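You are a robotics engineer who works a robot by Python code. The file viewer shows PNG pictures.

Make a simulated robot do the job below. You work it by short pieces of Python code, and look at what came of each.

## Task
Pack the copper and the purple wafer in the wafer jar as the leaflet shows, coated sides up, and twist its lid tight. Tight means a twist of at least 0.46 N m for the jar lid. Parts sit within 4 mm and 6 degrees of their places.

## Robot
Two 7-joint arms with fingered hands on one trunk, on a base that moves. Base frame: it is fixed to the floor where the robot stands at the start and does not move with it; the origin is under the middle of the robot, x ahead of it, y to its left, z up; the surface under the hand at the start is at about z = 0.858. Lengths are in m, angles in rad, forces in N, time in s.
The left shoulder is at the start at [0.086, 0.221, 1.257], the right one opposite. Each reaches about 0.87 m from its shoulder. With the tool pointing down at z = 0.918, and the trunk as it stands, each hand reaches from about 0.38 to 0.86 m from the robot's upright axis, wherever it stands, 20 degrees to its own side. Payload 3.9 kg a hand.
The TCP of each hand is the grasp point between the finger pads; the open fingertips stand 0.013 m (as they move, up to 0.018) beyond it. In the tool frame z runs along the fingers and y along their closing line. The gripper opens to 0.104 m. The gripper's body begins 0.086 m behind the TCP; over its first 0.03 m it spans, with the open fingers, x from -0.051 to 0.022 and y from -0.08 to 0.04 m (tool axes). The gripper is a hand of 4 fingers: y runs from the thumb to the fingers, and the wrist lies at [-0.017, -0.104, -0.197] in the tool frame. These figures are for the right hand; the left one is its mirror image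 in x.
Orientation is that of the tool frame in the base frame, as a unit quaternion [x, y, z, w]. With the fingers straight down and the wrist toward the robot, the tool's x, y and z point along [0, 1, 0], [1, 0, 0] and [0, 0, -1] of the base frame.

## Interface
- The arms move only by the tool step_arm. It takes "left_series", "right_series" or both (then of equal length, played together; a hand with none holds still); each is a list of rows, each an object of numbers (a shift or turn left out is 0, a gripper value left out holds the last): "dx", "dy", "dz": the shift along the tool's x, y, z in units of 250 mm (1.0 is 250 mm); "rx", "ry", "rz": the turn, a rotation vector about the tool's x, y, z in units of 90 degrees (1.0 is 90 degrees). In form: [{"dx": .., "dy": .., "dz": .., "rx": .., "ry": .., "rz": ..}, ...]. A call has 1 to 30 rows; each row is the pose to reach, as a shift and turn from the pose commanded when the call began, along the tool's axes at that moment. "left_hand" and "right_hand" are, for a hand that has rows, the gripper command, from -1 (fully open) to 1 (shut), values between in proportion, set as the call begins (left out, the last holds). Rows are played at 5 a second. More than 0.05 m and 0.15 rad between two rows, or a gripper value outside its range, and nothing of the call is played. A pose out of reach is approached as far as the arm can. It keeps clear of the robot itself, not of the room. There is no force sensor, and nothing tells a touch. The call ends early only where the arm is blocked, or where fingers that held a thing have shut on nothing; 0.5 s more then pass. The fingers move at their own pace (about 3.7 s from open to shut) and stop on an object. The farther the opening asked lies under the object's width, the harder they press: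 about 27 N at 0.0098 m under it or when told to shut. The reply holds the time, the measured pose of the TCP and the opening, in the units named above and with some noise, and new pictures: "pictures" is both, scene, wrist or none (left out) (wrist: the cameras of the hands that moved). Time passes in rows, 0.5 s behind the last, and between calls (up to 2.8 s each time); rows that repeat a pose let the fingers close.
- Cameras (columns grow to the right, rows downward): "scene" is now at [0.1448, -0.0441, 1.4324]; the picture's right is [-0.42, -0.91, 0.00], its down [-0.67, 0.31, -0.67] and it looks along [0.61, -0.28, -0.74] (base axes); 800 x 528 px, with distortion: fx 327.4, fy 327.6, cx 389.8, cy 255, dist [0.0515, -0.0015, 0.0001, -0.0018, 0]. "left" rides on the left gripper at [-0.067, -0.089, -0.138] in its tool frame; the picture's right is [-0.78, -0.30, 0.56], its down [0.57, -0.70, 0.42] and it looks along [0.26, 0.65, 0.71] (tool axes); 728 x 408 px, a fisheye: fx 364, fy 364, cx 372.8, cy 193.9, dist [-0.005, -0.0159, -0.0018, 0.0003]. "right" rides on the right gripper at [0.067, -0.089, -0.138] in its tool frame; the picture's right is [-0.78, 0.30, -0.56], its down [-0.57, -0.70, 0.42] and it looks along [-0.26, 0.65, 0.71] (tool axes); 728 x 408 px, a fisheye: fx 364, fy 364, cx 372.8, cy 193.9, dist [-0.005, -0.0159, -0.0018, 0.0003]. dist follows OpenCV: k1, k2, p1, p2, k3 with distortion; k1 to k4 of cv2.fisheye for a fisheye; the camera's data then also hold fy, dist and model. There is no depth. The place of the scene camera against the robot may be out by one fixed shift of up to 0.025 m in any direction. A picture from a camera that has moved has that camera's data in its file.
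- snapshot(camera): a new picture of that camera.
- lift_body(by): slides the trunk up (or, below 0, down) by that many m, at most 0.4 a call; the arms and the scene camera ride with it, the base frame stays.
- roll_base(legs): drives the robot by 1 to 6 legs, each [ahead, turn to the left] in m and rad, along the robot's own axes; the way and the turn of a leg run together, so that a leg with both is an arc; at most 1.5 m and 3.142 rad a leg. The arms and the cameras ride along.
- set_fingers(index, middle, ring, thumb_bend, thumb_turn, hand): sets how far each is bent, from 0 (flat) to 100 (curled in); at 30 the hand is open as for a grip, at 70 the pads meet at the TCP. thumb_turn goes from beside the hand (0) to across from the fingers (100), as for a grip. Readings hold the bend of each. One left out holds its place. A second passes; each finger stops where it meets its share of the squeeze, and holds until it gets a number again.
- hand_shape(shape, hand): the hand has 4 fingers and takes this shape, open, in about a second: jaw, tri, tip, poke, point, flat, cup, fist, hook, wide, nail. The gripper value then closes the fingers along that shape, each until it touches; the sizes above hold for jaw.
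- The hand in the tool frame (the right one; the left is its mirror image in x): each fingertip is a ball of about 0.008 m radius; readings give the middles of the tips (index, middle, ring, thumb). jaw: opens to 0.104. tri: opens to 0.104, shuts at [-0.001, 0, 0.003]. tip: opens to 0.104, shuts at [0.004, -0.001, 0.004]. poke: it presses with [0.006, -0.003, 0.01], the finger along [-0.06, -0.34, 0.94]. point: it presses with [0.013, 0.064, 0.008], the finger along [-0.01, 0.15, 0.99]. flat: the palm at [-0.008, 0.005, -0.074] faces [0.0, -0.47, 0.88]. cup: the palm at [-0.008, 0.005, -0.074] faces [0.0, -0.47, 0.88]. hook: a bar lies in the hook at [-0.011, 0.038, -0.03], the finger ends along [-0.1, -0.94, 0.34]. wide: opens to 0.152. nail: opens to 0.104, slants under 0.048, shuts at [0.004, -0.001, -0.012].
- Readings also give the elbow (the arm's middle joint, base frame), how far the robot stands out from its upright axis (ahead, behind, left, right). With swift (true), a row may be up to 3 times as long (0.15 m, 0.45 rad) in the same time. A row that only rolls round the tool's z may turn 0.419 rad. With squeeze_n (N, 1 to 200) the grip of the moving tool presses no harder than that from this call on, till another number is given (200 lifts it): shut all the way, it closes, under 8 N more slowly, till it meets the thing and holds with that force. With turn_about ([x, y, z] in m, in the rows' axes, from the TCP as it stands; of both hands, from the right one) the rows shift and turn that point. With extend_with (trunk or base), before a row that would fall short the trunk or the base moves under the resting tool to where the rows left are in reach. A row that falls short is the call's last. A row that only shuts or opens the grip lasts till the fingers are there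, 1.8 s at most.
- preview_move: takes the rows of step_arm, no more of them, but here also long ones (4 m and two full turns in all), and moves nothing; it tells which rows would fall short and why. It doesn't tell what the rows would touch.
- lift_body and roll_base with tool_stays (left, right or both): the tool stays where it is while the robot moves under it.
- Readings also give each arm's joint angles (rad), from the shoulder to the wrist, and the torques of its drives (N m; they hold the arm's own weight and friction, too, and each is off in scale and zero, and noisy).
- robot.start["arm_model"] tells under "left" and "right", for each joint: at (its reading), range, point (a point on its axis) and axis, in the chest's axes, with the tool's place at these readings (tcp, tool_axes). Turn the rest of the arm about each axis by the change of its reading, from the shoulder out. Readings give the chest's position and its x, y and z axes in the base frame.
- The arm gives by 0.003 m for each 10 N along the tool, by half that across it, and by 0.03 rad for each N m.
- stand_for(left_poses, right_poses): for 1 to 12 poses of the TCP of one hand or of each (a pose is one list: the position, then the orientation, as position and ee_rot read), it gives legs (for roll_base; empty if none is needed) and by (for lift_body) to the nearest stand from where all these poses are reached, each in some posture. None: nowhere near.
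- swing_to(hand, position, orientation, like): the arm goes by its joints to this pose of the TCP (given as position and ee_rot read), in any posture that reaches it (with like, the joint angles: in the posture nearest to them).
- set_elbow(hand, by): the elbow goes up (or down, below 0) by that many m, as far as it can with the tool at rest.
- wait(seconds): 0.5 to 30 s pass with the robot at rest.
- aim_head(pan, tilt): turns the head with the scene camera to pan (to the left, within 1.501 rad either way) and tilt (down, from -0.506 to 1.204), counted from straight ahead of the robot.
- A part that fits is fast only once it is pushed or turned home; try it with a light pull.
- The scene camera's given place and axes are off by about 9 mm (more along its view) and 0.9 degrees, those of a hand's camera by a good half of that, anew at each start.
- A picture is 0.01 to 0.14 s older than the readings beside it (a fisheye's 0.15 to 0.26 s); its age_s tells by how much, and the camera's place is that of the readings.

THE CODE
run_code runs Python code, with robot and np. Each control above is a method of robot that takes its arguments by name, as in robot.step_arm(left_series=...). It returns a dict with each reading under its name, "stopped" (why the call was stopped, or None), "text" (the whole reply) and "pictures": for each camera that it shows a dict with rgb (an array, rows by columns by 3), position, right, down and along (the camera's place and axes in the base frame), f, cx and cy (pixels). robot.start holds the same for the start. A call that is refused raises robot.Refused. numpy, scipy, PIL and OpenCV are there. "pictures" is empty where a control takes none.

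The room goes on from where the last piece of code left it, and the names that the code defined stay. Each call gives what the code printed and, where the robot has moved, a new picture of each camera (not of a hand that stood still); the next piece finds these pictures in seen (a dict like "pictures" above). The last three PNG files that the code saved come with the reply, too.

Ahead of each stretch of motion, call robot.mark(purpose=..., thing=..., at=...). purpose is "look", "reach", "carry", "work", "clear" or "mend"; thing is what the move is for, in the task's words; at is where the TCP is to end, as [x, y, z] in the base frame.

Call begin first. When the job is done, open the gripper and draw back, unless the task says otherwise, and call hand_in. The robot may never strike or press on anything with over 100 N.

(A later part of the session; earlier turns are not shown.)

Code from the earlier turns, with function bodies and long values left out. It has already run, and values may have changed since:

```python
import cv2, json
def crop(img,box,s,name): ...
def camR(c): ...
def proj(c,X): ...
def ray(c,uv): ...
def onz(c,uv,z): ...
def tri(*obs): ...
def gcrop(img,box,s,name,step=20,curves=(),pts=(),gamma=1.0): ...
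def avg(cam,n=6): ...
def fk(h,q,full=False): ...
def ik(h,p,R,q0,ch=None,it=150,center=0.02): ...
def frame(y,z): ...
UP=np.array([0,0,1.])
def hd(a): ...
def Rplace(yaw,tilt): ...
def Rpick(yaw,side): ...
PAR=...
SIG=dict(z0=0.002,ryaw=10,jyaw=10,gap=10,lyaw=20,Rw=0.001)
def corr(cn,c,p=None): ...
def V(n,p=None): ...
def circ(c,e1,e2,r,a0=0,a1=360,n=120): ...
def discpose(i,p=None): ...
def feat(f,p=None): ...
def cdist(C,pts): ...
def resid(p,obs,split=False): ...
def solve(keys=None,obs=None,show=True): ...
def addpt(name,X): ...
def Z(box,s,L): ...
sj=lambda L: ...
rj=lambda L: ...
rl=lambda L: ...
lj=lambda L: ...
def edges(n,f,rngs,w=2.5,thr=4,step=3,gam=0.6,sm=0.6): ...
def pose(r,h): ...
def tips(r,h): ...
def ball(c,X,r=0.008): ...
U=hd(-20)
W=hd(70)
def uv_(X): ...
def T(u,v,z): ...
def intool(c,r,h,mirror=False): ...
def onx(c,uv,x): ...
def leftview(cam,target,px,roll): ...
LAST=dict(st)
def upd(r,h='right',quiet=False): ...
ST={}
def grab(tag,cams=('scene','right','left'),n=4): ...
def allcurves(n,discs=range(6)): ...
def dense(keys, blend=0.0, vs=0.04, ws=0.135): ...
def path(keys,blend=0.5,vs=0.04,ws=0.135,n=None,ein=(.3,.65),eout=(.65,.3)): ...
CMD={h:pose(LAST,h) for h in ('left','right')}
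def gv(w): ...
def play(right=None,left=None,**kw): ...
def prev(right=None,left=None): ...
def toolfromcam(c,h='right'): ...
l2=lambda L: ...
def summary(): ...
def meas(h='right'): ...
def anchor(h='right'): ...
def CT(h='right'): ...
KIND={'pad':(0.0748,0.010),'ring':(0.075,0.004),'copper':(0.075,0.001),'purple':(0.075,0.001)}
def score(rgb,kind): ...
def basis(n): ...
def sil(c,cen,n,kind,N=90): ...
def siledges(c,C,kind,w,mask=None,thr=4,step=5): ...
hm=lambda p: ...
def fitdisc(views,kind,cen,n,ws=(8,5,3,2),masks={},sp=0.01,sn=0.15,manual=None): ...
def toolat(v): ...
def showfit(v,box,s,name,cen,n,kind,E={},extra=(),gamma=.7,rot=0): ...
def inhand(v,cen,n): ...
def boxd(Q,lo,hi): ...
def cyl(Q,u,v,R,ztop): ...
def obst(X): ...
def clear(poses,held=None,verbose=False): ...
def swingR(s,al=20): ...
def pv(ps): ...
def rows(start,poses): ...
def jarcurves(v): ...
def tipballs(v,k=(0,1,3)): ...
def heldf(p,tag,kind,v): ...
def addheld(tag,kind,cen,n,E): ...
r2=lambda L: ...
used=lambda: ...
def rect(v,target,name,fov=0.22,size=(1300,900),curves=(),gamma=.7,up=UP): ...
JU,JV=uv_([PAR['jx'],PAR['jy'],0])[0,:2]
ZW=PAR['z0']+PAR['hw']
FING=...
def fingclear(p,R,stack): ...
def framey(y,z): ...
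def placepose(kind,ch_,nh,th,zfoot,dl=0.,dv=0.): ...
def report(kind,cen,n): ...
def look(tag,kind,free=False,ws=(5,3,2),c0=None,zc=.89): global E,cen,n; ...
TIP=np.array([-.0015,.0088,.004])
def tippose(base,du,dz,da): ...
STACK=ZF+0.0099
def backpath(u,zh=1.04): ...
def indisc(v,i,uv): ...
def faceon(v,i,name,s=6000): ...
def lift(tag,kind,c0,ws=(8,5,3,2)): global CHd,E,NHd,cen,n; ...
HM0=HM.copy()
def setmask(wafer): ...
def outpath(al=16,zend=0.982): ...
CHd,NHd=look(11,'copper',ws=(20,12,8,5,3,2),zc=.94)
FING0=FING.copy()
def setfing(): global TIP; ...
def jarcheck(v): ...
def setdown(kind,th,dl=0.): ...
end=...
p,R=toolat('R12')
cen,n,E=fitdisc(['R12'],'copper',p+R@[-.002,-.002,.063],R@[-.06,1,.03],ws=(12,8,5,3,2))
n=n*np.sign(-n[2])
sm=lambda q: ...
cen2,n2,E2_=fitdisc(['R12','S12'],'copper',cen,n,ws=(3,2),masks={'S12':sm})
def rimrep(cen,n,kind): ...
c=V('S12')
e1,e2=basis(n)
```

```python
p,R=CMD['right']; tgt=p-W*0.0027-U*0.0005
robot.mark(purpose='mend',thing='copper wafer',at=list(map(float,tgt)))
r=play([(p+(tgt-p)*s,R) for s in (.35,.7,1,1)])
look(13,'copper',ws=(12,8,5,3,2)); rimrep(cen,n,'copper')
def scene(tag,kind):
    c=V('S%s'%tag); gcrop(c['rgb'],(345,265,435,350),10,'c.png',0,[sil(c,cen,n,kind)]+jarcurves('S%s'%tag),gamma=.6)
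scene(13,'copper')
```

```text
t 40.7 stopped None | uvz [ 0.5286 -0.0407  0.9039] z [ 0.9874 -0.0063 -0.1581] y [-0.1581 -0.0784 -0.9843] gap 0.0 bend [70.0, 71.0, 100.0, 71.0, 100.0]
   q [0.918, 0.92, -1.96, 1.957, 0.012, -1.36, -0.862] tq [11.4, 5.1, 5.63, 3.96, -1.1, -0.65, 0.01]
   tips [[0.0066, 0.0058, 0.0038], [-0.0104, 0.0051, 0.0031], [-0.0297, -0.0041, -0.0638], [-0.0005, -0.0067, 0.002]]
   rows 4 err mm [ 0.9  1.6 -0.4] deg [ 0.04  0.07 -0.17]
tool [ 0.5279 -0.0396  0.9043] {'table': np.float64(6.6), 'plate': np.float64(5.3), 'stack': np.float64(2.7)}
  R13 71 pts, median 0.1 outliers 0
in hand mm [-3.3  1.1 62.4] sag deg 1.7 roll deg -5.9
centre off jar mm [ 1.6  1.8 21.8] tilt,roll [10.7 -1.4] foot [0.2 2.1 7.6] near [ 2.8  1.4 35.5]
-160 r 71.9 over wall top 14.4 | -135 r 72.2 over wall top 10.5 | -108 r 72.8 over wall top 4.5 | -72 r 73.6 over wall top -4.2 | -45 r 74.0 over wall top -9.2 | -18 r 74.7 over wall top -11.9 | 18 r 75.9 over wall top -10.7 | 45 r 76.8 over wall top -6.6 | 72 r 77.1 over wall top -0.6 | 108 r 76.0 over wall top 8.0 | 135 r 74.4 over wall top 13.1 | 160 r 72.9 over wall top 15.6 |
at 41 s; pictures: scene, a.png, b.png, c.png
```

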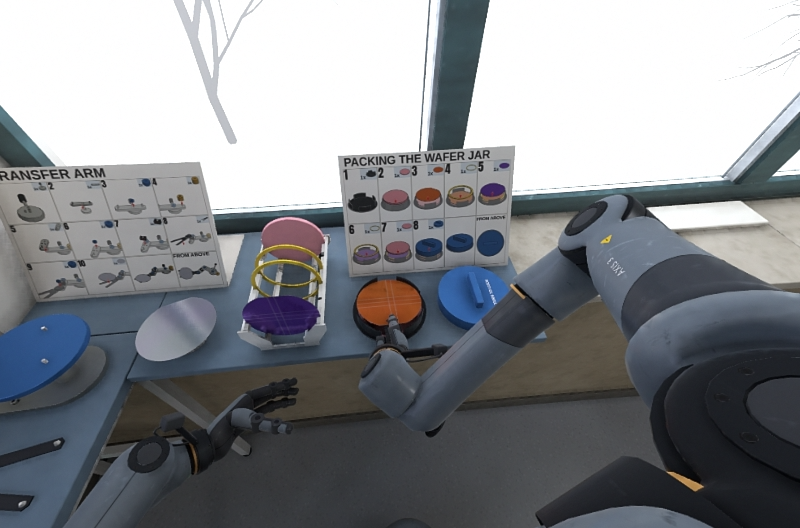

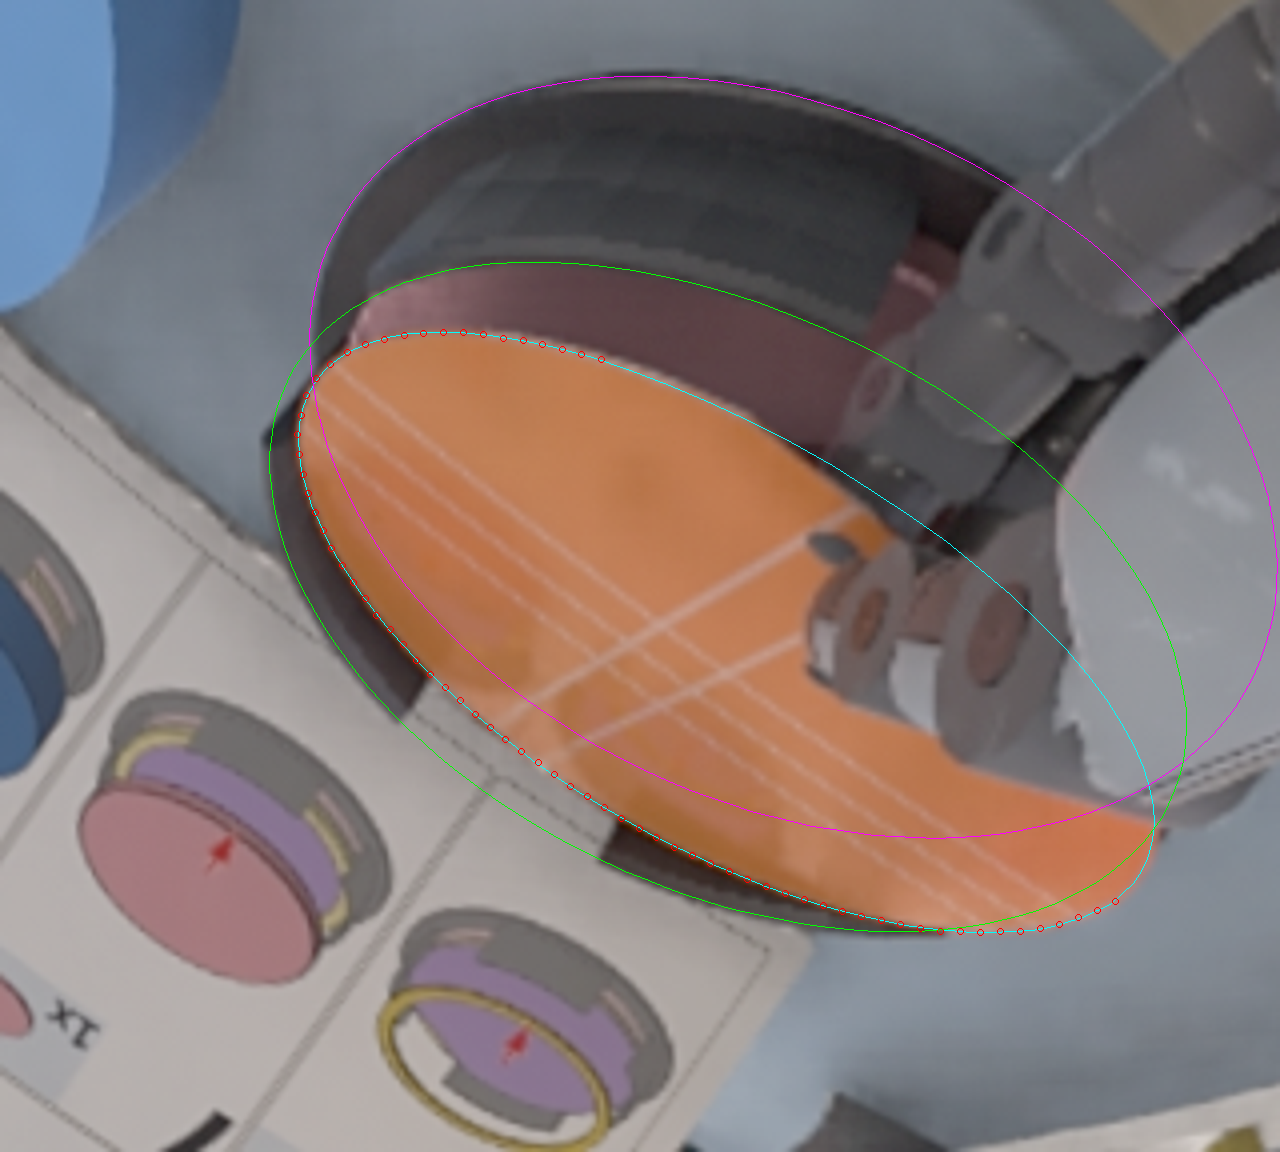

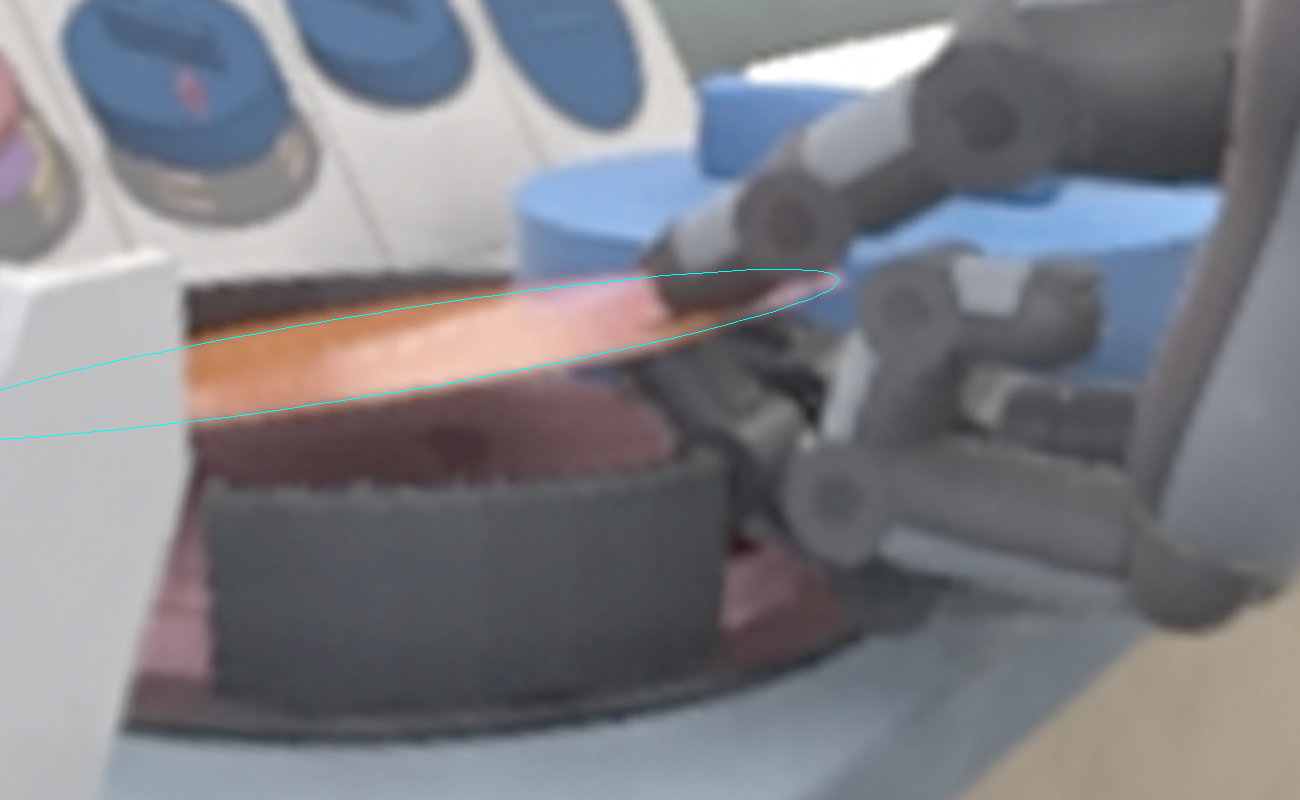

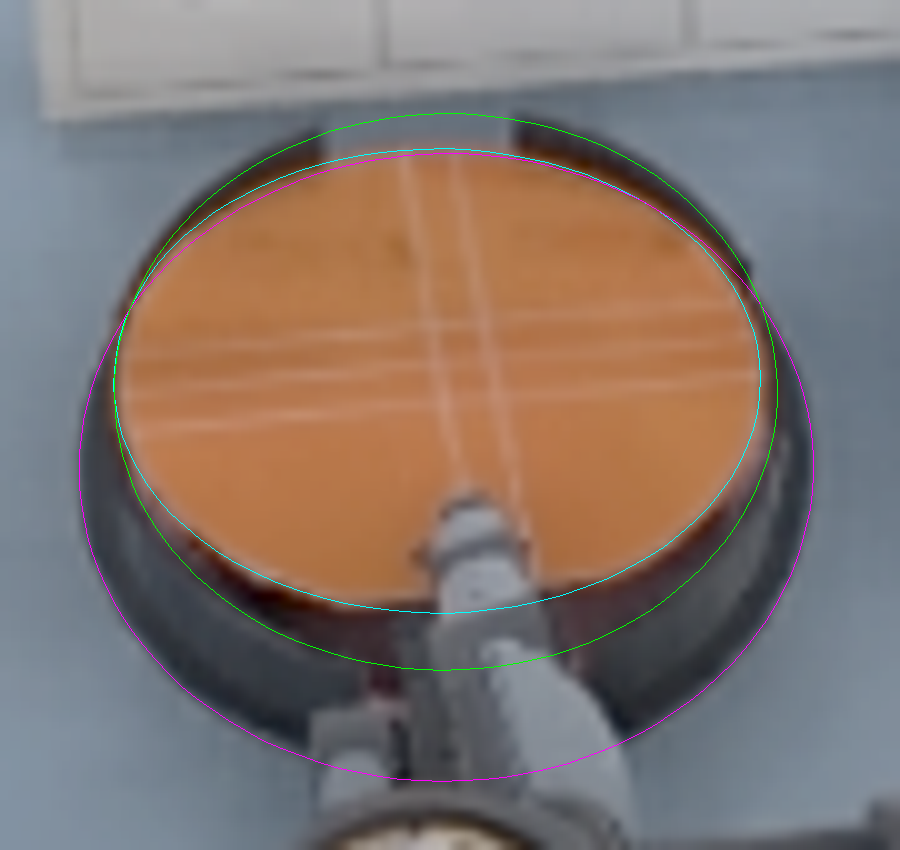

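```python
grab('13b',('right',)); print(uv_(toolat('R13b')[0]))
c_,n_,_=fitdisc(['R13b'],'copper',cen,n); report('copper',c_,n_)
p,R=CMD['right']; tgt=p-W*0.002-U*0.0012
r=play([(p+(tgt-p)*s,R) for s in (.5,1,1)])
look(14,'copper',ws=(12,8,5,3,2)); rimrep(cen,n,'copper'); scene(14,'copper')
```

```text
[[ 0.5279 -0.0396  0.9043]]
  R13b 71 pts, median 0.1 outliers 0
centre off jar mm [ 1.6  1.7 21.8] tilt,roll [10.7 -1.4] foot [0.3 2.1 7.6] near [ 2.9  1.4 35.4]
t 41.4 stopped None | uvz [ 0.527  -0.0433  0.9033] z [ 0.9874 -0.0024 -0.1583] y [-0.158  -0.0788 -0.9843] gap 0.0 bend [70.0, 71.0, 100.0, 71.0, 100.0]
   q [0.916, 0.929, -1.963, 1.965, 0.007, -1.36, -0.862] tq [11.85, 4.82, 5.71, 3.43, -1.1, -0.7, 0.03]
   tips [[0.0066, 0.0058, 0.0038], [-0.0104, 0.0051, 0.0031], [-0.0297, -0.0041, -0.0638], [-0.0005, -0.0067, 0.002]]
   rows 3 err mm [ 0.5  1.  -1. ] deg [0.06 0.08 0.05]
tool [ 0.5275 -0.0409  0.9047] {'table': np.float64(6.9), 'plate': np.float64(5.7), 'stack': np.float64(3.1)}
  R14 71 pts, median 0.08 outliers 0
in hand mm [-3.3  1.2 62.4] sag deg 1.7 roll deg -5.9
centre off jar mm [ 1.2  0.5 22. ] tilt,roll [10.7 -1.5] foot [-0.2  0.9  7.8] near [ 2.4  0.2 35.8]
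-160 r 72.7 over wall top 14.6 | -135 r 73.3 over wall top 10.7 | -108 r 74.1 over wall top 4.6 | -72 r 74.6 over wall top -4.0 | -45 r 74.6 over wall top -9.1 | -18 r 74.6 over wall top -11.7 | 18 r 75.2 over wall top -10.5 | 45 r 75.7 over wall top -6.3 | 72 r 75.8 over wall top -0.2 | 108 r 74.9 over wall top 8.4 | 135 r 73.8 over wall top 13.5 | 160 r 72.9 over wall top 16.0 |
at 41 s; pictures: scene, a.png, b.png, c.png
```

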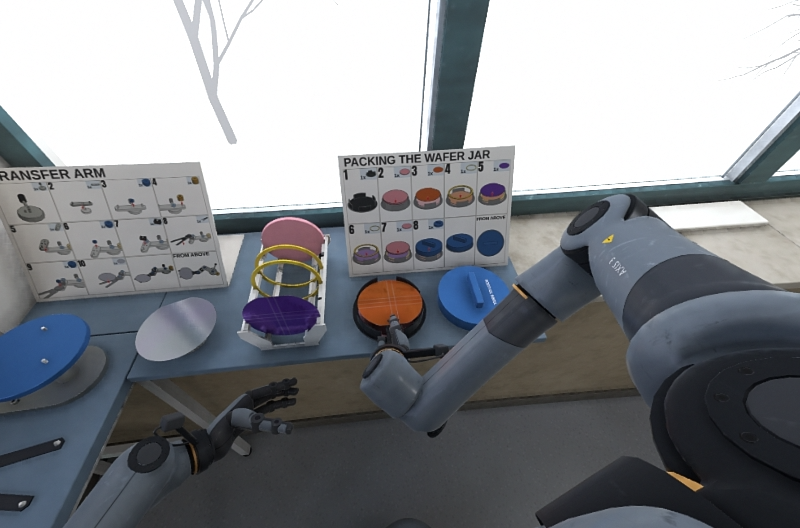

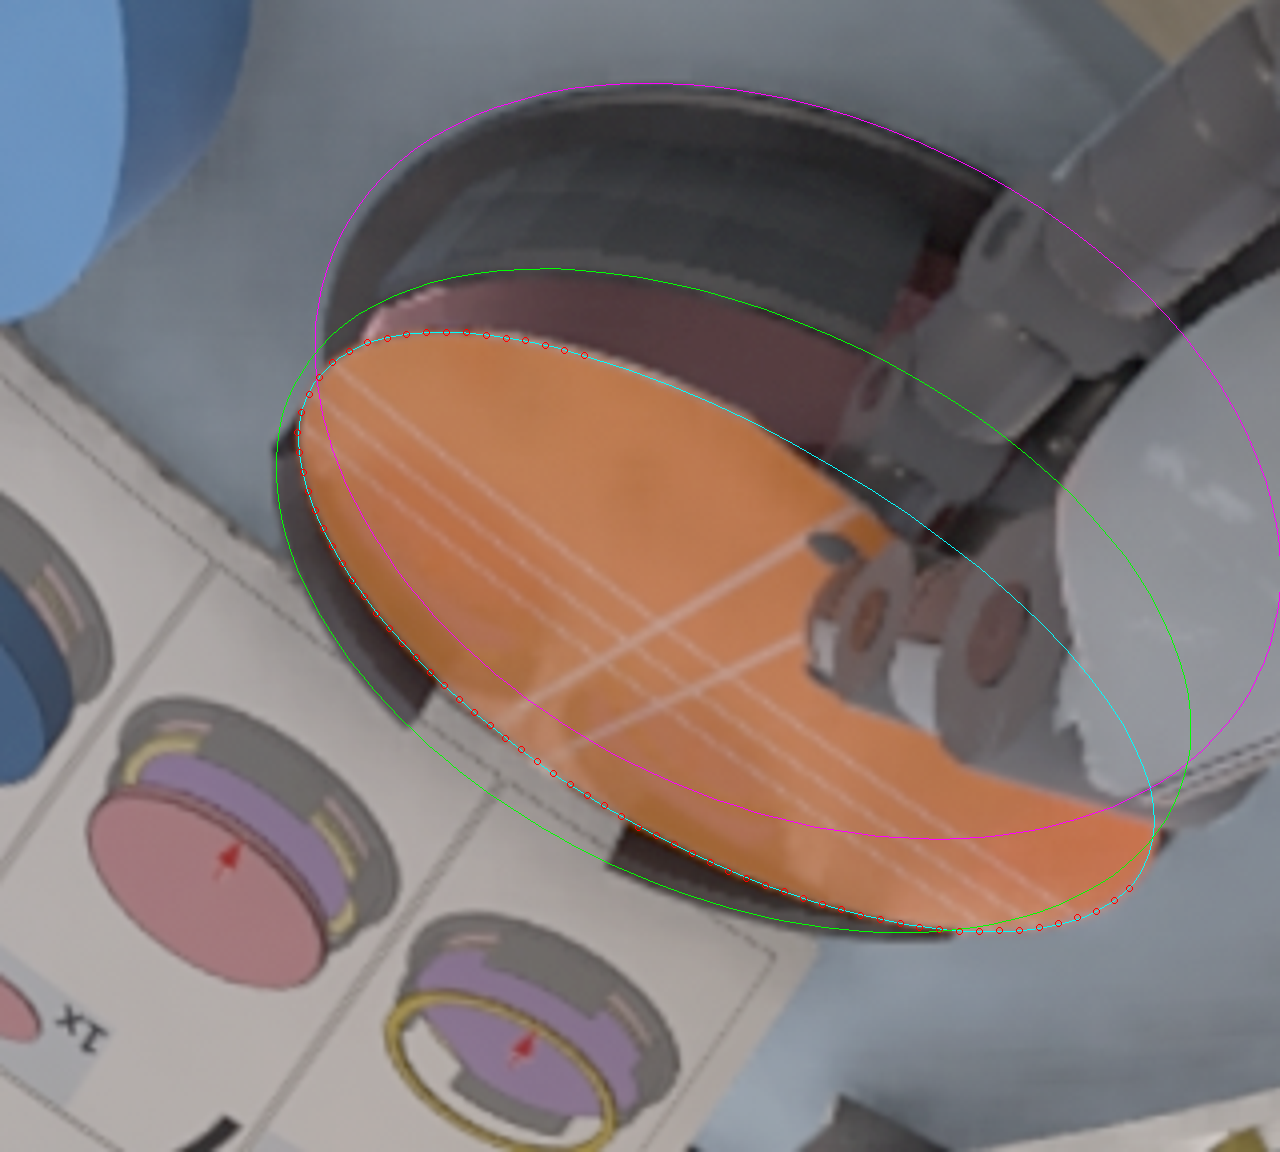

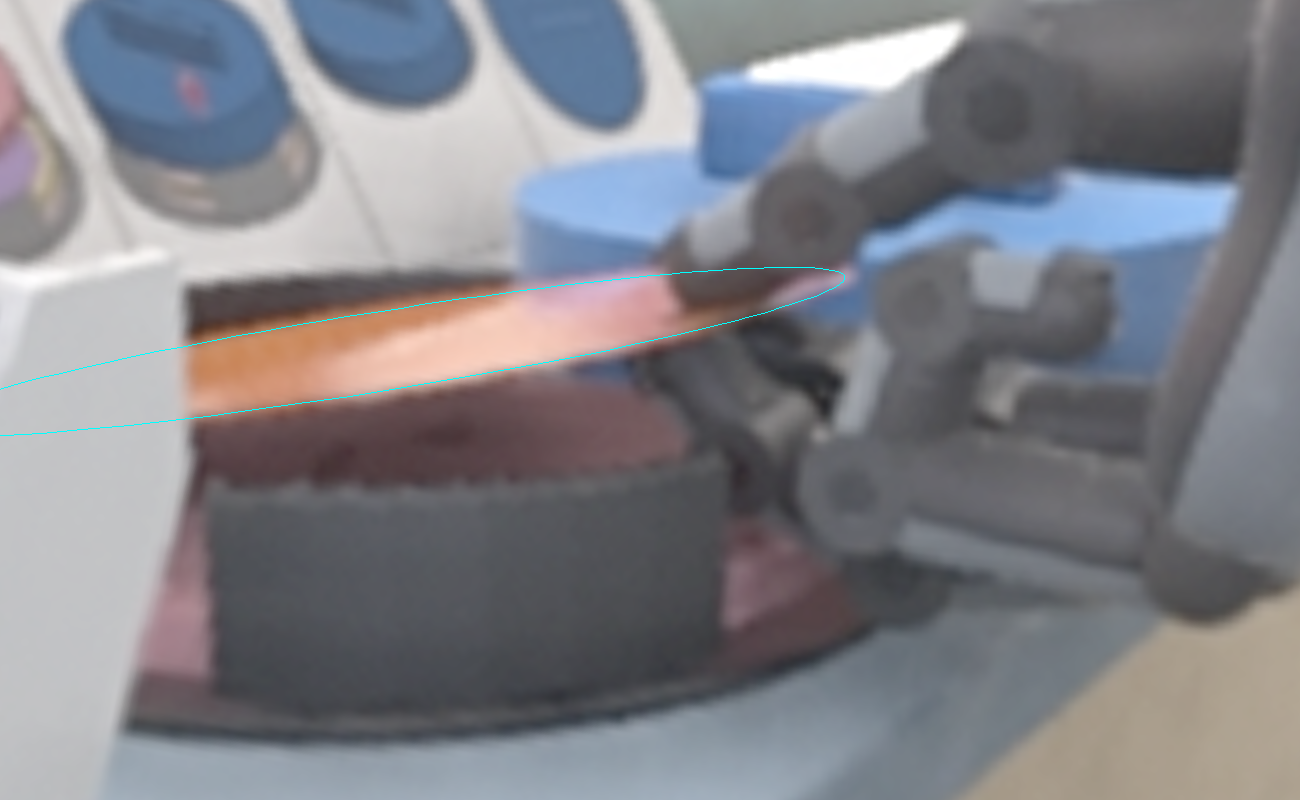

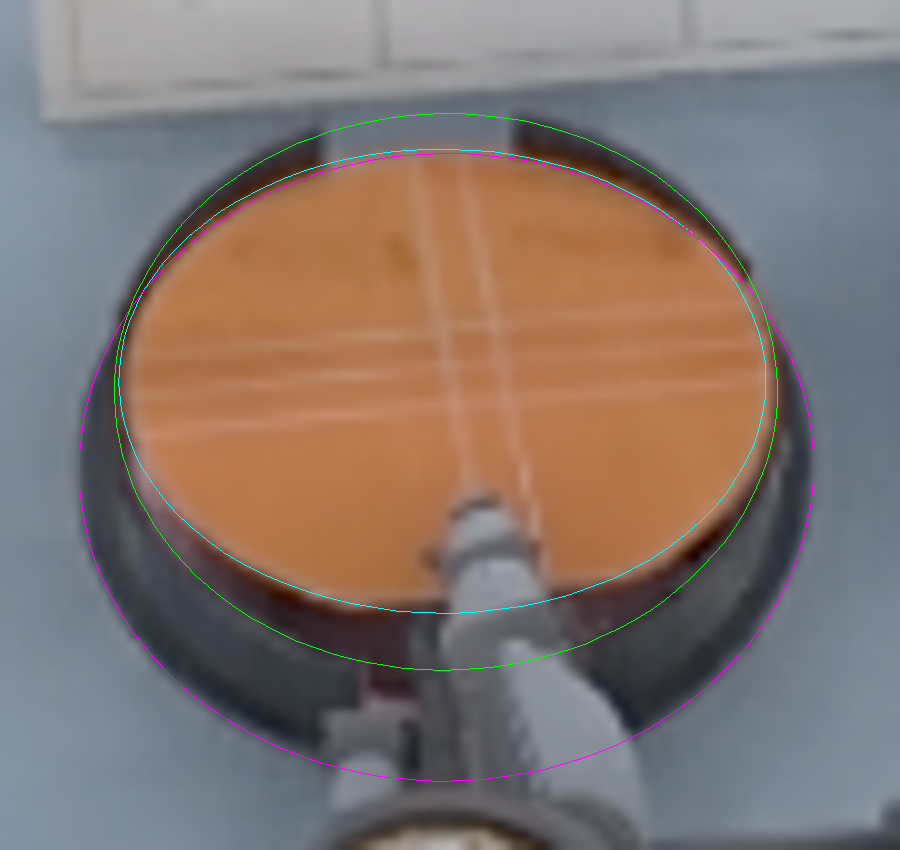

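```python
LIDHOME=True
def register(v,ws=(4,2)):
    for j in range(6): SIG['%s_%d'%(v,j)]=0.001 if j<3 else 0.002
    for w in ws:
        if v[0]=='R':
            ob=[edges(v,('floor',0),[(200,262)],w=w),edges(v,('wall',0,1),[(205,245)],w=w),edges(v,('wall',1,1),[(-68,-22),(22,42)],w=w)]
            if LIDHOME: ob+=[edges(v,('lid',1),[(-20,40),(90,170)],w=w,step=5),edges(v,('lid',0),[(85,170)],w=w,step=5)]
        elif v[0]=='S':
            ob=[edges(v,('floor',1),[(75,105),(-105,-65)],step=4,w=w/2+.5),edges(v,('floor',0),[(110,135),(225,250)],step=4,w=w/2+.5)]
            if LIDHOME: ob+=[edges(v,('lid',1),[(-30,80)],step=6,w=w/2+.5)]
        else:
            ob=[edges(v,('floor',0),[(100,170)],step=4,w=w/2+.5)]
            if LIDHOME: ob+=[edges(v,('lid',1),[(-80,-20),(10,100)],step=8,w=w/2+.5)]
        ob=[(a,b,c_,0.6) for a,b,c_,_ in ob if len(c_)]
        solve(['%s_%d'%(v,j) for j in range(6)],ob,False)
    print(' reg',v,np.round([PAR['%s_%d'%(v,j)]*1000 for j in range(6)],1),[(len(r),float(r.mean().round(1)),float(r.std().round(1))) for r in resid(PAR,ob,True)])
def toolat(v):
    c=V(v); ct=CT(); R=camR(c).T@camR(ct); return c['position']-R@ct['position'],R
for tag in (11,12,13,14):
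    v='R%d'%tag; register(v); p,R=toolat(v); print(uv_(p),uv_(pose(ST[v],'right')[0]))
    c_,n_,_=fitdisc([v],'copper',p+R@[-.002,.001,.063],R@[-.08,1,-.03],ws=(12,8,5,3,2)); inhand(v,c_,n_); report('copper',c_,n_)
register('S14'); c2,n2,_=fitdisc(['S14'],'copper',c_,n_,ws=(3,2),masks={'S14':lambda q:q[1]>318},sp=0.002,sn=0.003); report('copper',c2,n2)
rimrep(c_,n_,'copper')
```

```text
reg R11 [ 0.8  1.  -0.2  0.2  1.5 -1.7] [(19, -0.3, 0.4), (14, 0.2, 0.2), (12, 0.0, 0.7), (28, -0.0, 0.2), (15, -0.3, 0.2)]
[[ 0.5213 -0.0381  0.9826]] [[ 0.5226 -0.0399  0.9821]]
  R11 69 pts, median 0.12 outliers 0
in hand mm [-1.9  4.2 63.2] sag deg 4.6 roll deg -4.6
centre off jar mm [-5.6  2.  93.7] tilt,roll [16.7 -4.7] foot [-8.9  3.8 71.9] near [ -2.5   0.2 114.9]
 reg R12 [-0.8  0.4 -0.2  2.9  3.4 -5.1] [(21, -0.1, 0.2), (10, 0.0, 0.2), (23, 0.1, 0.3), (27, 0.1, 0.3), (16, -0.3, 0.3)]
[[ 0.5272 -0.0383  0.9044]] [[ 0.528  -0.0383  0.9043]]
  R12 73 pts, median 0.11 outliers 0
in hand mm [-2.7 -0.8 62.4] sag deg -0.2 roll deg -6.3
centre off jar mm [ 1.1  2.9 23.5] tilt,roll [ 9.1 -1.5] foot [ 0.1  3.2 11.4] near [ 2.   2.6 35.1]
 reg R13 [-0.1  0.3 -1.4  2.2 -0.2 -5.4] [(21, -0.3, 0.2), (13, 0.7, 1.1), (21, -0.0, 0.5), (27, -0.2, 0.2), (16, -0.3, 0.3)]
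[[ 0.5271 -0.0399  0.9052]] [[ 0.5286 -0.0407  0.9039]]
  R13 71 pts, median 0.1 outliers 0
in hand mm [-3.3  1.  62.3] sag deg 1.7 roll deg -5.9
centre off jar mm [ 0.7  1.6 22.7] tilt,roll [10.7 -1.1] foot [-0.7  1.9  8.5] near [ 1.9  1.4 36.4]
 reg R14 [-0.6 -0.2 -2.2  4.2  0.5 -6.2] [(21, -0.4, 0.2), (11, 0.8, 1.1), (23, 0.1, 0.4), (28, -0.1, 0.2), (16, -0.2, 0.3)]
[[ 0.526  -0.0421  0.9058]] [[ 0.527  -0.0433  0.9033]]
  R14 71 pts, median 0.1 outliers 0
in hand mm [-3.3  1.2 62.4] sag deg 1.7 roll deg -5.9
centre off jar mm [-0.4 -0.5 23. ] tilt,roll [10.9 -1.1] foot [-1.7 -0.2  8.6] near [ 0.9 -0.8 36.9]
 reg S14 [ 0.1  0.1 -0.5 -0.  -0.1 -1.8] [(18, -0.1, 0.3), (14, -0.3, 0.2), (17, -0.2, 0.1)]
  S14 26 pts, median 0.09 outliers 0
centre off jar mm [-0.5 -1.2 23.3] tilt,roll [10.9 -1.1] foot [-1.9 -0.9  9. ] near [ 0.8 -1.5 37.2]
-160 r 74.5 over wall top 15.9 | -135 r 75.1 over wall top 12.1 | -108 r 75.6 over wall top 6.1 | -72 r 75.2 over wall top -2.7 | -45 r 74.3 over wall top -7.9 | -18 r 73.5 over wall top -10.8 | 18 r 73.3 over wall top -9.8 | 45 r 73.8 over wall top -5.8 | 72 r 74.3 over wall top 0.2 | 108 r 74.4 over wall top 8.9 | 135 r 74.1 over wall top 14.2 | 160 r 73.9 over wall top 16.9 |
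at 41 s; pictures: none, as the robot has not moved
```

```python
def look(tag,kind,free=False,ws=(12,8,5,3,2),c0=None,zc=.89,reg=True):
    global cen,n,E
    grab(tag); Rv,Lv,Sv='R%s'%tag,'L%s'%tag,'S%s'%tag
    if reg:
        for v in (Rv,Lv,Sv): register(v)
    p,R=toolat(Rv); print('tool',uv_(p)[0],'minus cmd mm',(uv_(p-CMD['right'][0])[0]*1000).round(1),{k:float(v) for k,v in fingclear(p,R,STACK).items()})
    if c0 is None: c0=(p+R@CHd,R@NHd) if not free else (T(JU,JV,STACK+KIND[kind][1]/2),-UP)
    cen,n,E=fitdisc([Rv],kind,*c0,ws=ws); n=n*np.sign(-n[2]); res=inhand(Rv,cen,n); report(kind,cen,n); Rr,t=KIND[kind]
    showfit(Rv,(150,120,470,408),3.6,'a.png',cen,n,kind,E,jarcurves(Rv),gamma=.6)
    e1,e2=basis(n); rect(Lv,T(.54,JV,zc),'b.png',0.2,(1200,700),[circ(cen+n*s*t/2,e1,e2,Rr) for s in (-1,1)][:1+(t>.002)],gamma=.6); scene(tag,kind)
    return res
setfing()
b=CMD['right']; e=tippose(b,.0025,-.0006,3.1); e=(e[0]+W*0.0006,e[1])
robot.mark(purpose='carry',thing='copper wafer',at=list(map(float,e[0])))
r=play(path([b,e],ein=(),eout=(1,.7,.3)))
r=upd(robot.set_fingers(thumb_bend=60,hand='right'))
setfing()
cv2.fillPoly(HM0,[np.array([(336,305),(350,285),(420,270),(480,320),(470,360),(430,360),(345,335)])],1); setmask(True)
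look(15,'copper'); rimrep(cen,n,'copper')
```

```text
t 42.3 stopped None | uvz [ 0.5297 -0.0426  0.9037] z [ 0.9775 -0.0066 -0.2109] y [-0.2107 -0.0808 -0.9742] gap 0.0 bend [70.0, 71.0, 100.0, 71.0, 100.0]
   q [0.932, 0.948, -1.946, 1.981, 0.07, -1.318, -0.897] tq [12.14, 5.02, 6.12, 4.06, -1.01, -0.52, -0.01]
   tips [[0.0066, 0.0058, 0.0038], [-0.0104, 0.0051, 0.0031], [-0.0297, -0.0041, -0.0638], [-0.0005, -0.0067, 0.002]]
   rows 3 err mm [ 0.4  1.  -0.2] deg [-0.11  0.05 -0.16]
t 43.3 stopped None | uvz [ 0.5296 -0.0426  0.9039] z [ 0.9771 -0.0047 -0.2129] y [-0.2126 -0.0813 -0.9738] gap 0.0147 bend [70.0, 71.0, 100.0, 60.0, 100.0]
   q [0.932, 0.948, -1.946, 1.981, 0.068, -1.318, -0.897] tq [11.71, 4.73, 5.81, 3.57, -1.09, -0.57, 0.03]
   tips [[0.0068, 0.0071, 0.0045], [-0.0116, 0.005, 0.0038], [-0.0297, -0.0041, -0.0638], [-0.0032, -0.0208, 0.0022]]
 reg R15 [-0.7  0.5 -0.7  2.6  1.2 -6.7] [(21, -0.3, 0.2), (9, 0.6, 1.1), (22, 0.1, 0.3), (27, -0.1, 0.3), (16, -0.3, 0.3)]
 reg L15 [-0.2  0.5 -0.3  1.4  1.2  0.3] [(18, -0.1, 0.3), (13, -0.1, 0.4)]
 reg S15 [ 0.1  0.1 -0.5 -0.1 -0.2 -2.1] [(16, -0.1, 0.3), (14, -0.3, 0.1), (17, -0.2, 0.1)]
tool [ 0.5285 -0.0421  0.9044] minus cmd mm [-0.8  1.5  0.6] {'table': 8.5, 'plate': 7.4, 'stack': 4.0}
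  R15 65 pts, median 0.1 outliers 0
in hand mm [-3.3  0.3 62.8] sag deg 2.2 roll deg -5.9
centre off jar mm [ 2.  -0.6 19.2] tilt,roll [14.4 -1. ] foot [-0.4 -0.2  0.3] near [ 4.3 -0.9 37.5]
-160 r 71.5 over wall top 16.3 | -135 r 73.1 over wall top 11.5 | -108 r 74.9 over wall top 3.8 | -72 r 75.8 over wall top -7.7 | -45 r 75.4 over wall top -14.8 | -18 r 74.8 over wall top -18.8 | 18 r 74.6 over wall top -18.0 | 45 r 74.9 over wall top -12.9 | 72 r 74.9 over wall top -5.2 | 108 r 73.6 over wall top 6.3 | 135 r 71.9 over wall top 13.4 | 160 r 70.8 over wall top 17.3 |
at 43 s; pictures: scene, right, a.png, b.png, c.png
```

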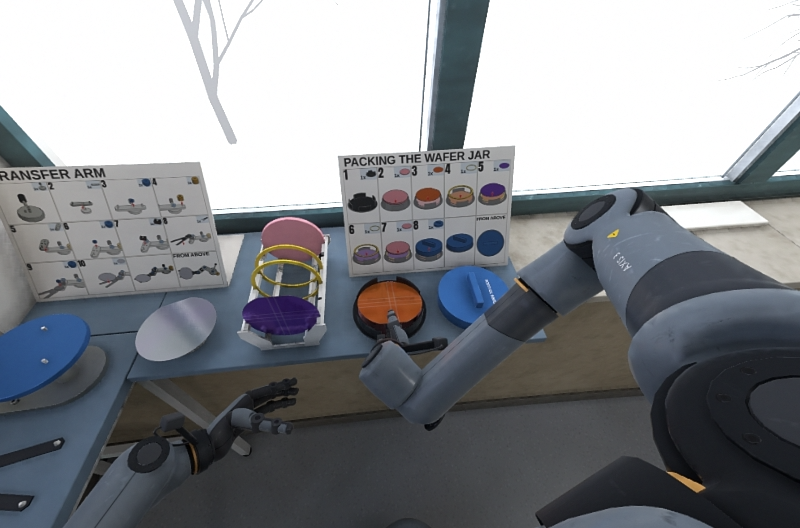

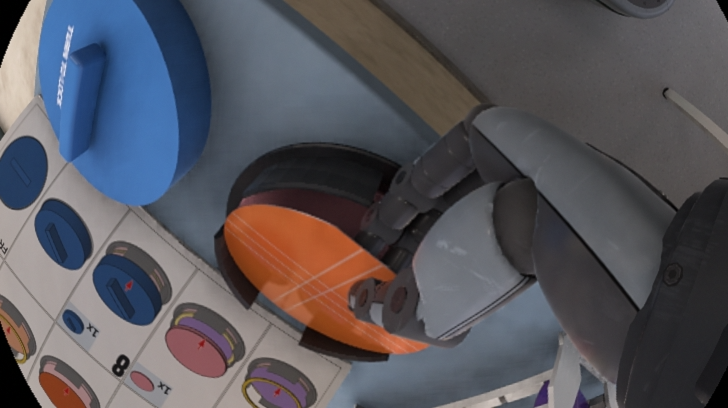

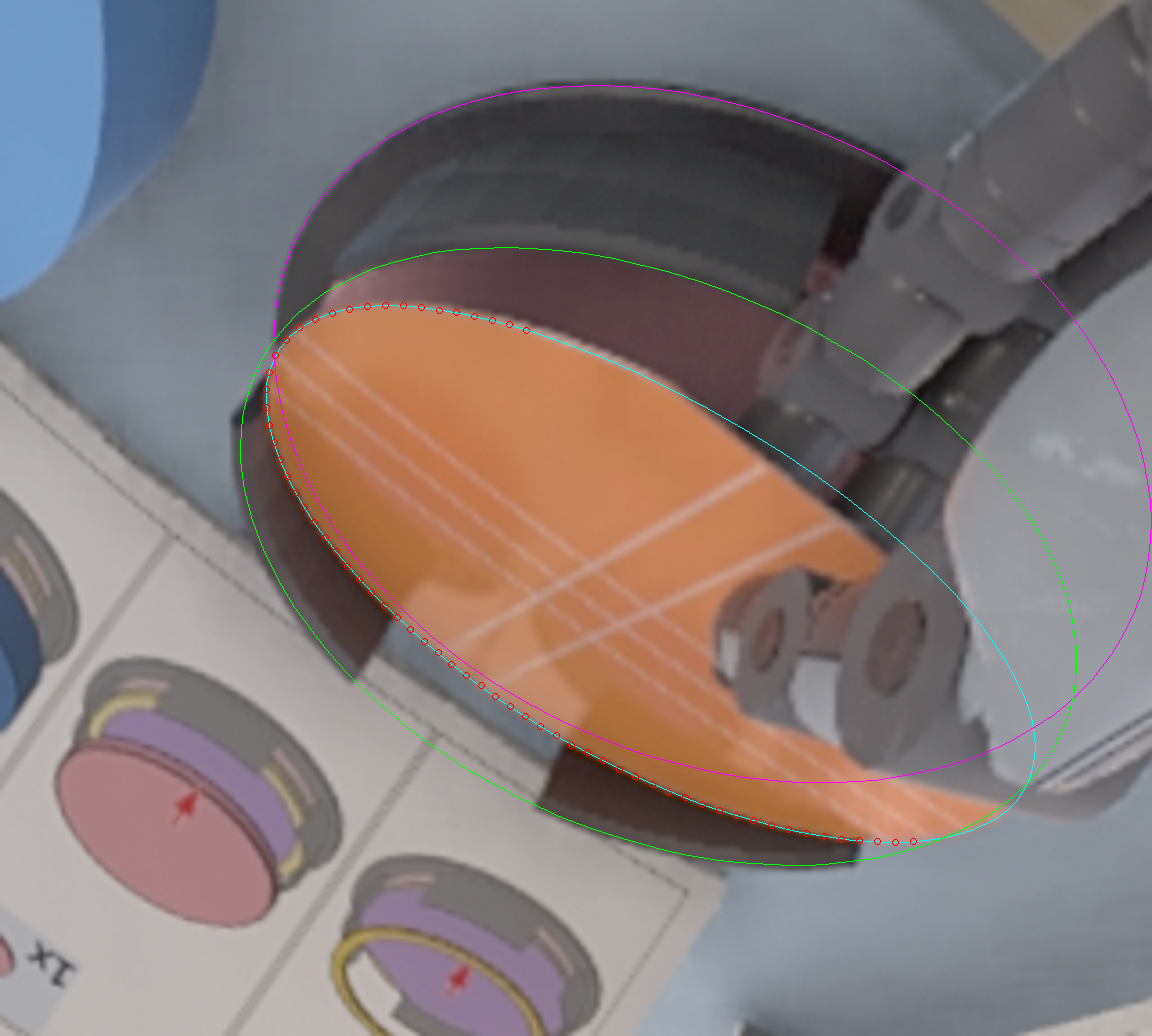

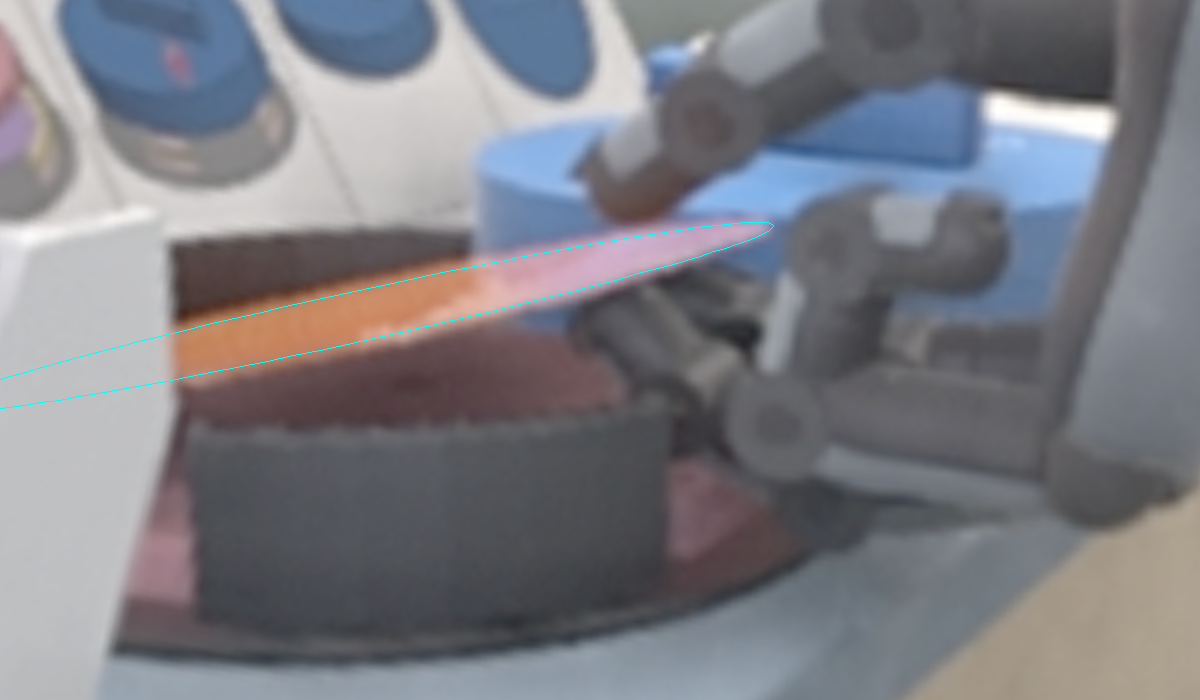

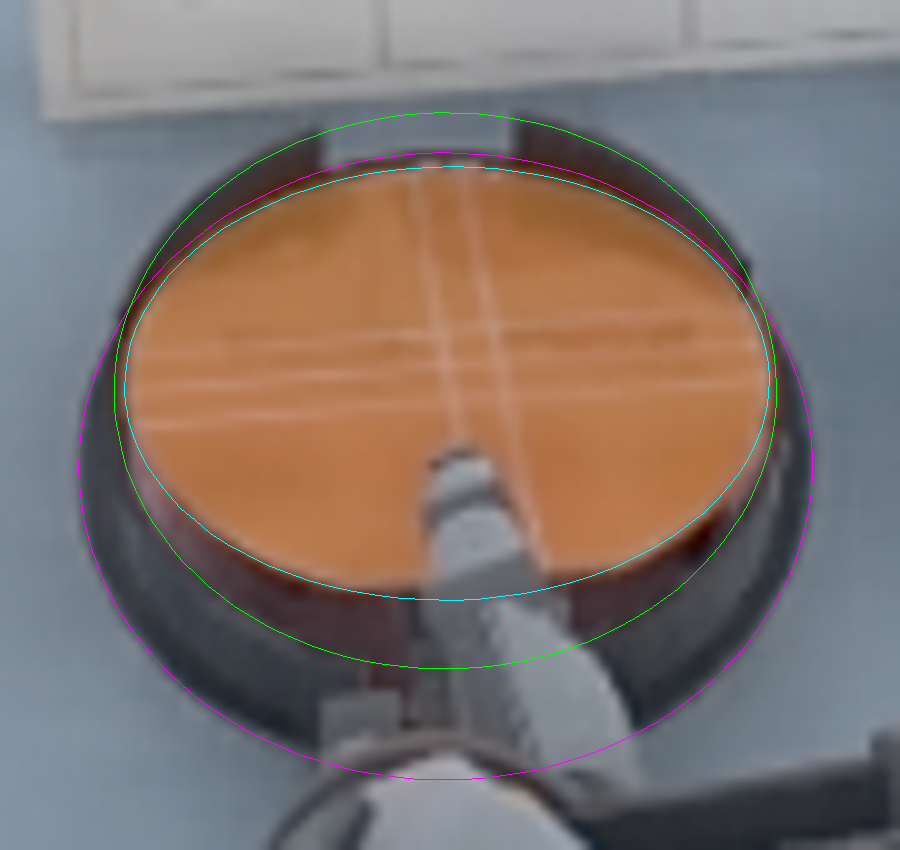

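```python
def exitpath(steps,off,margin=1.5,dv=0.,vs=0.0035,ws=0.075):
    b=CMD['right']; keys=[b]; dz=0.
    for k,(du,da) in enumerate(steps):
        while True:
            p,R=tippose(b,du,dz-0.0002,da)
            f=fingclear(p+off,R,STACK)
            if f['stack']<margin or min(f['table'],f['plate'])<2.5 or (p+R@TIP)[2]<STACK+0.003: break
            dz-=0.0002
        p,R=tippose(b,du,dz,da); keys.append((p+W*dv*min(1,(k+1)/2),R))
    ps=path(keys,vs=vs,ws=ws,blend=.4,ein=(.5,),eout=())
    for p,R in ps: print(((uv_(p+off+R@TIP)[0]-[JU,JV,STACK])*1000).round(1),np.degrees(np.arcsin(-R[2,2])).round(0),{k:float(v) for k,v in fingclear(p+off,R,STACK).items()})
    return ps
ps=exitpath([(-.0033,15),(-.0068,28),(-.012,31),(-.018,32),(-.024,32),(-.030,32)],T(-.0003,.001,.0003),dv=0.0015)
t1=pv(ps); print(t1); assert t1=='every row is in reach'
robot.mark(purpose='clear',thing='copper wafer',at=list(map(float,ps[-1][0])))
r=play(ps)
look(16,'copper',free=True)
```

```text
[-56.5  -3.1  24.6] 14.0 {'table': 8.4, 'plate': 7.6, 'stack': 3.7}
[-57.5  -2.9  22. ] 19.0 {'table': 8.8, 'plate': 9.0, 'stack': 4.5}
[-58.4  -2.7  19.4] 23.0 {'table': 9.2, 'plate': 10.5, 'stack': 3.1}
[-59.4  -2.4  17.1] 27.0 {'table': 10.0, 'plate': 10.3, 'stack': 1.8}
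[-60.5  -2.2  15.6] 31.0 {'table': 11.7, 'plate': 11.1, 'stack': 1.4}
[-61.7  -1.9  14.4] 36.0 {'table': 13.7, 'plate': 11.1, 'stack': 1.3}
[-63.3  -1.7  12.9] 40.0 {'table': 13.6, 'plate': 10.8, 'stack': 1.5}
[-66.5  -1.7  11.1] 42.0 {'table': 12.4, 'plate': 9.7, 'stack': 2.2}
[-69.8  -1.7   9.7] 43.0 {'table': 11.3, 'plate': 8.6, 'stack': 1.4}
[-73.2  -1.7   8.6] 44.0 {'table': 10.3, 'plate': 7.7, 'stack': 1.9}
[-76.6  -1.7   7.6] 44.0 {'table': 9.4, 'plate': 7.6, 'stack': 1.1}
[-79.9  -1.7   6.6] 44.0 {'table': 8.4, 'plate': 7.9, 'stack': 1.4}
[-83.   -1.7   5.1] 44.0 {'table': 6.9, 'plate': 7.0, 'stack': 2.4}
[-86.1  -1.7   3.5] 44.0 {'table': 5.3, 'plate': 6.7, 'stack': 4.4}
every row is in reach
t 46.6 stopped None | uvz [ 0.5036 -0.0415  0.882 ] z [ 0.7183 -0.0079 -0.6957] y [-0.694  -0.0781 -0.7157] gap 0.0155 bend [70.0, 71.0, 100.0, 60.0, 100.0]
   q [1.084, 1.049, -1.861, 2.061, 0.801, -1.03, -1.295] tq [12.56, 4.66, 6.88, 3.24, -0.98, -0.29, 0.12]
   tips [[0.0068, 0.0071, 0.0045], [-0.0116, 0.005, 0.0038], [-0.0297, -0.0041, -0.0638], [-0.003, -0.0214, 0.0032]]
   rows 14 err mm [0.2 0.7 0.2] deg [-0.23 -0.04 -0.21]
 reg R16 [-1.4 -0.5 -0.2  1.6 -1.1 -7.3] [(20, -0.0, 0.3), (14, -0.3, 0.7), (13, 0.0, 0.2), (23, -0.1, 0.3), (18, -0.2, 0.3)]
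 reg L16 [-0.1  0.5 -0.3  1.1  1.1 -0. ] [(18, -0.1, 0.3), (14, -0.1, 0.4)]
 reg S16 [-0.1 -0.1 -0.3  0.4 -0.3 -0.8] [(13, -0.1, 0.5), (7, -0.3, 0.1), (19, -0.0, 0.2)]
tool [ 0.5027 -0.0415  0.8823] minus cmd mm [-0.7  0.6  0.5] {'table': 5.4, 'plate': 6.9, 'stack': 4.8}
  R16 57 pts, median 0.41 outliers 4
in hand mm [  1.1 -55.3  70.5] sag deg -41.2 roll deg -6.9
centre off jar mm [4.  0.4 1.6] tilt,roll [ 3.  -1.5] foot [ 3.9  0.5 -2.6] near [4.1 0.3 5.2]
at 47 s; pictures: scene, right, a.png, b.png, c.png
```

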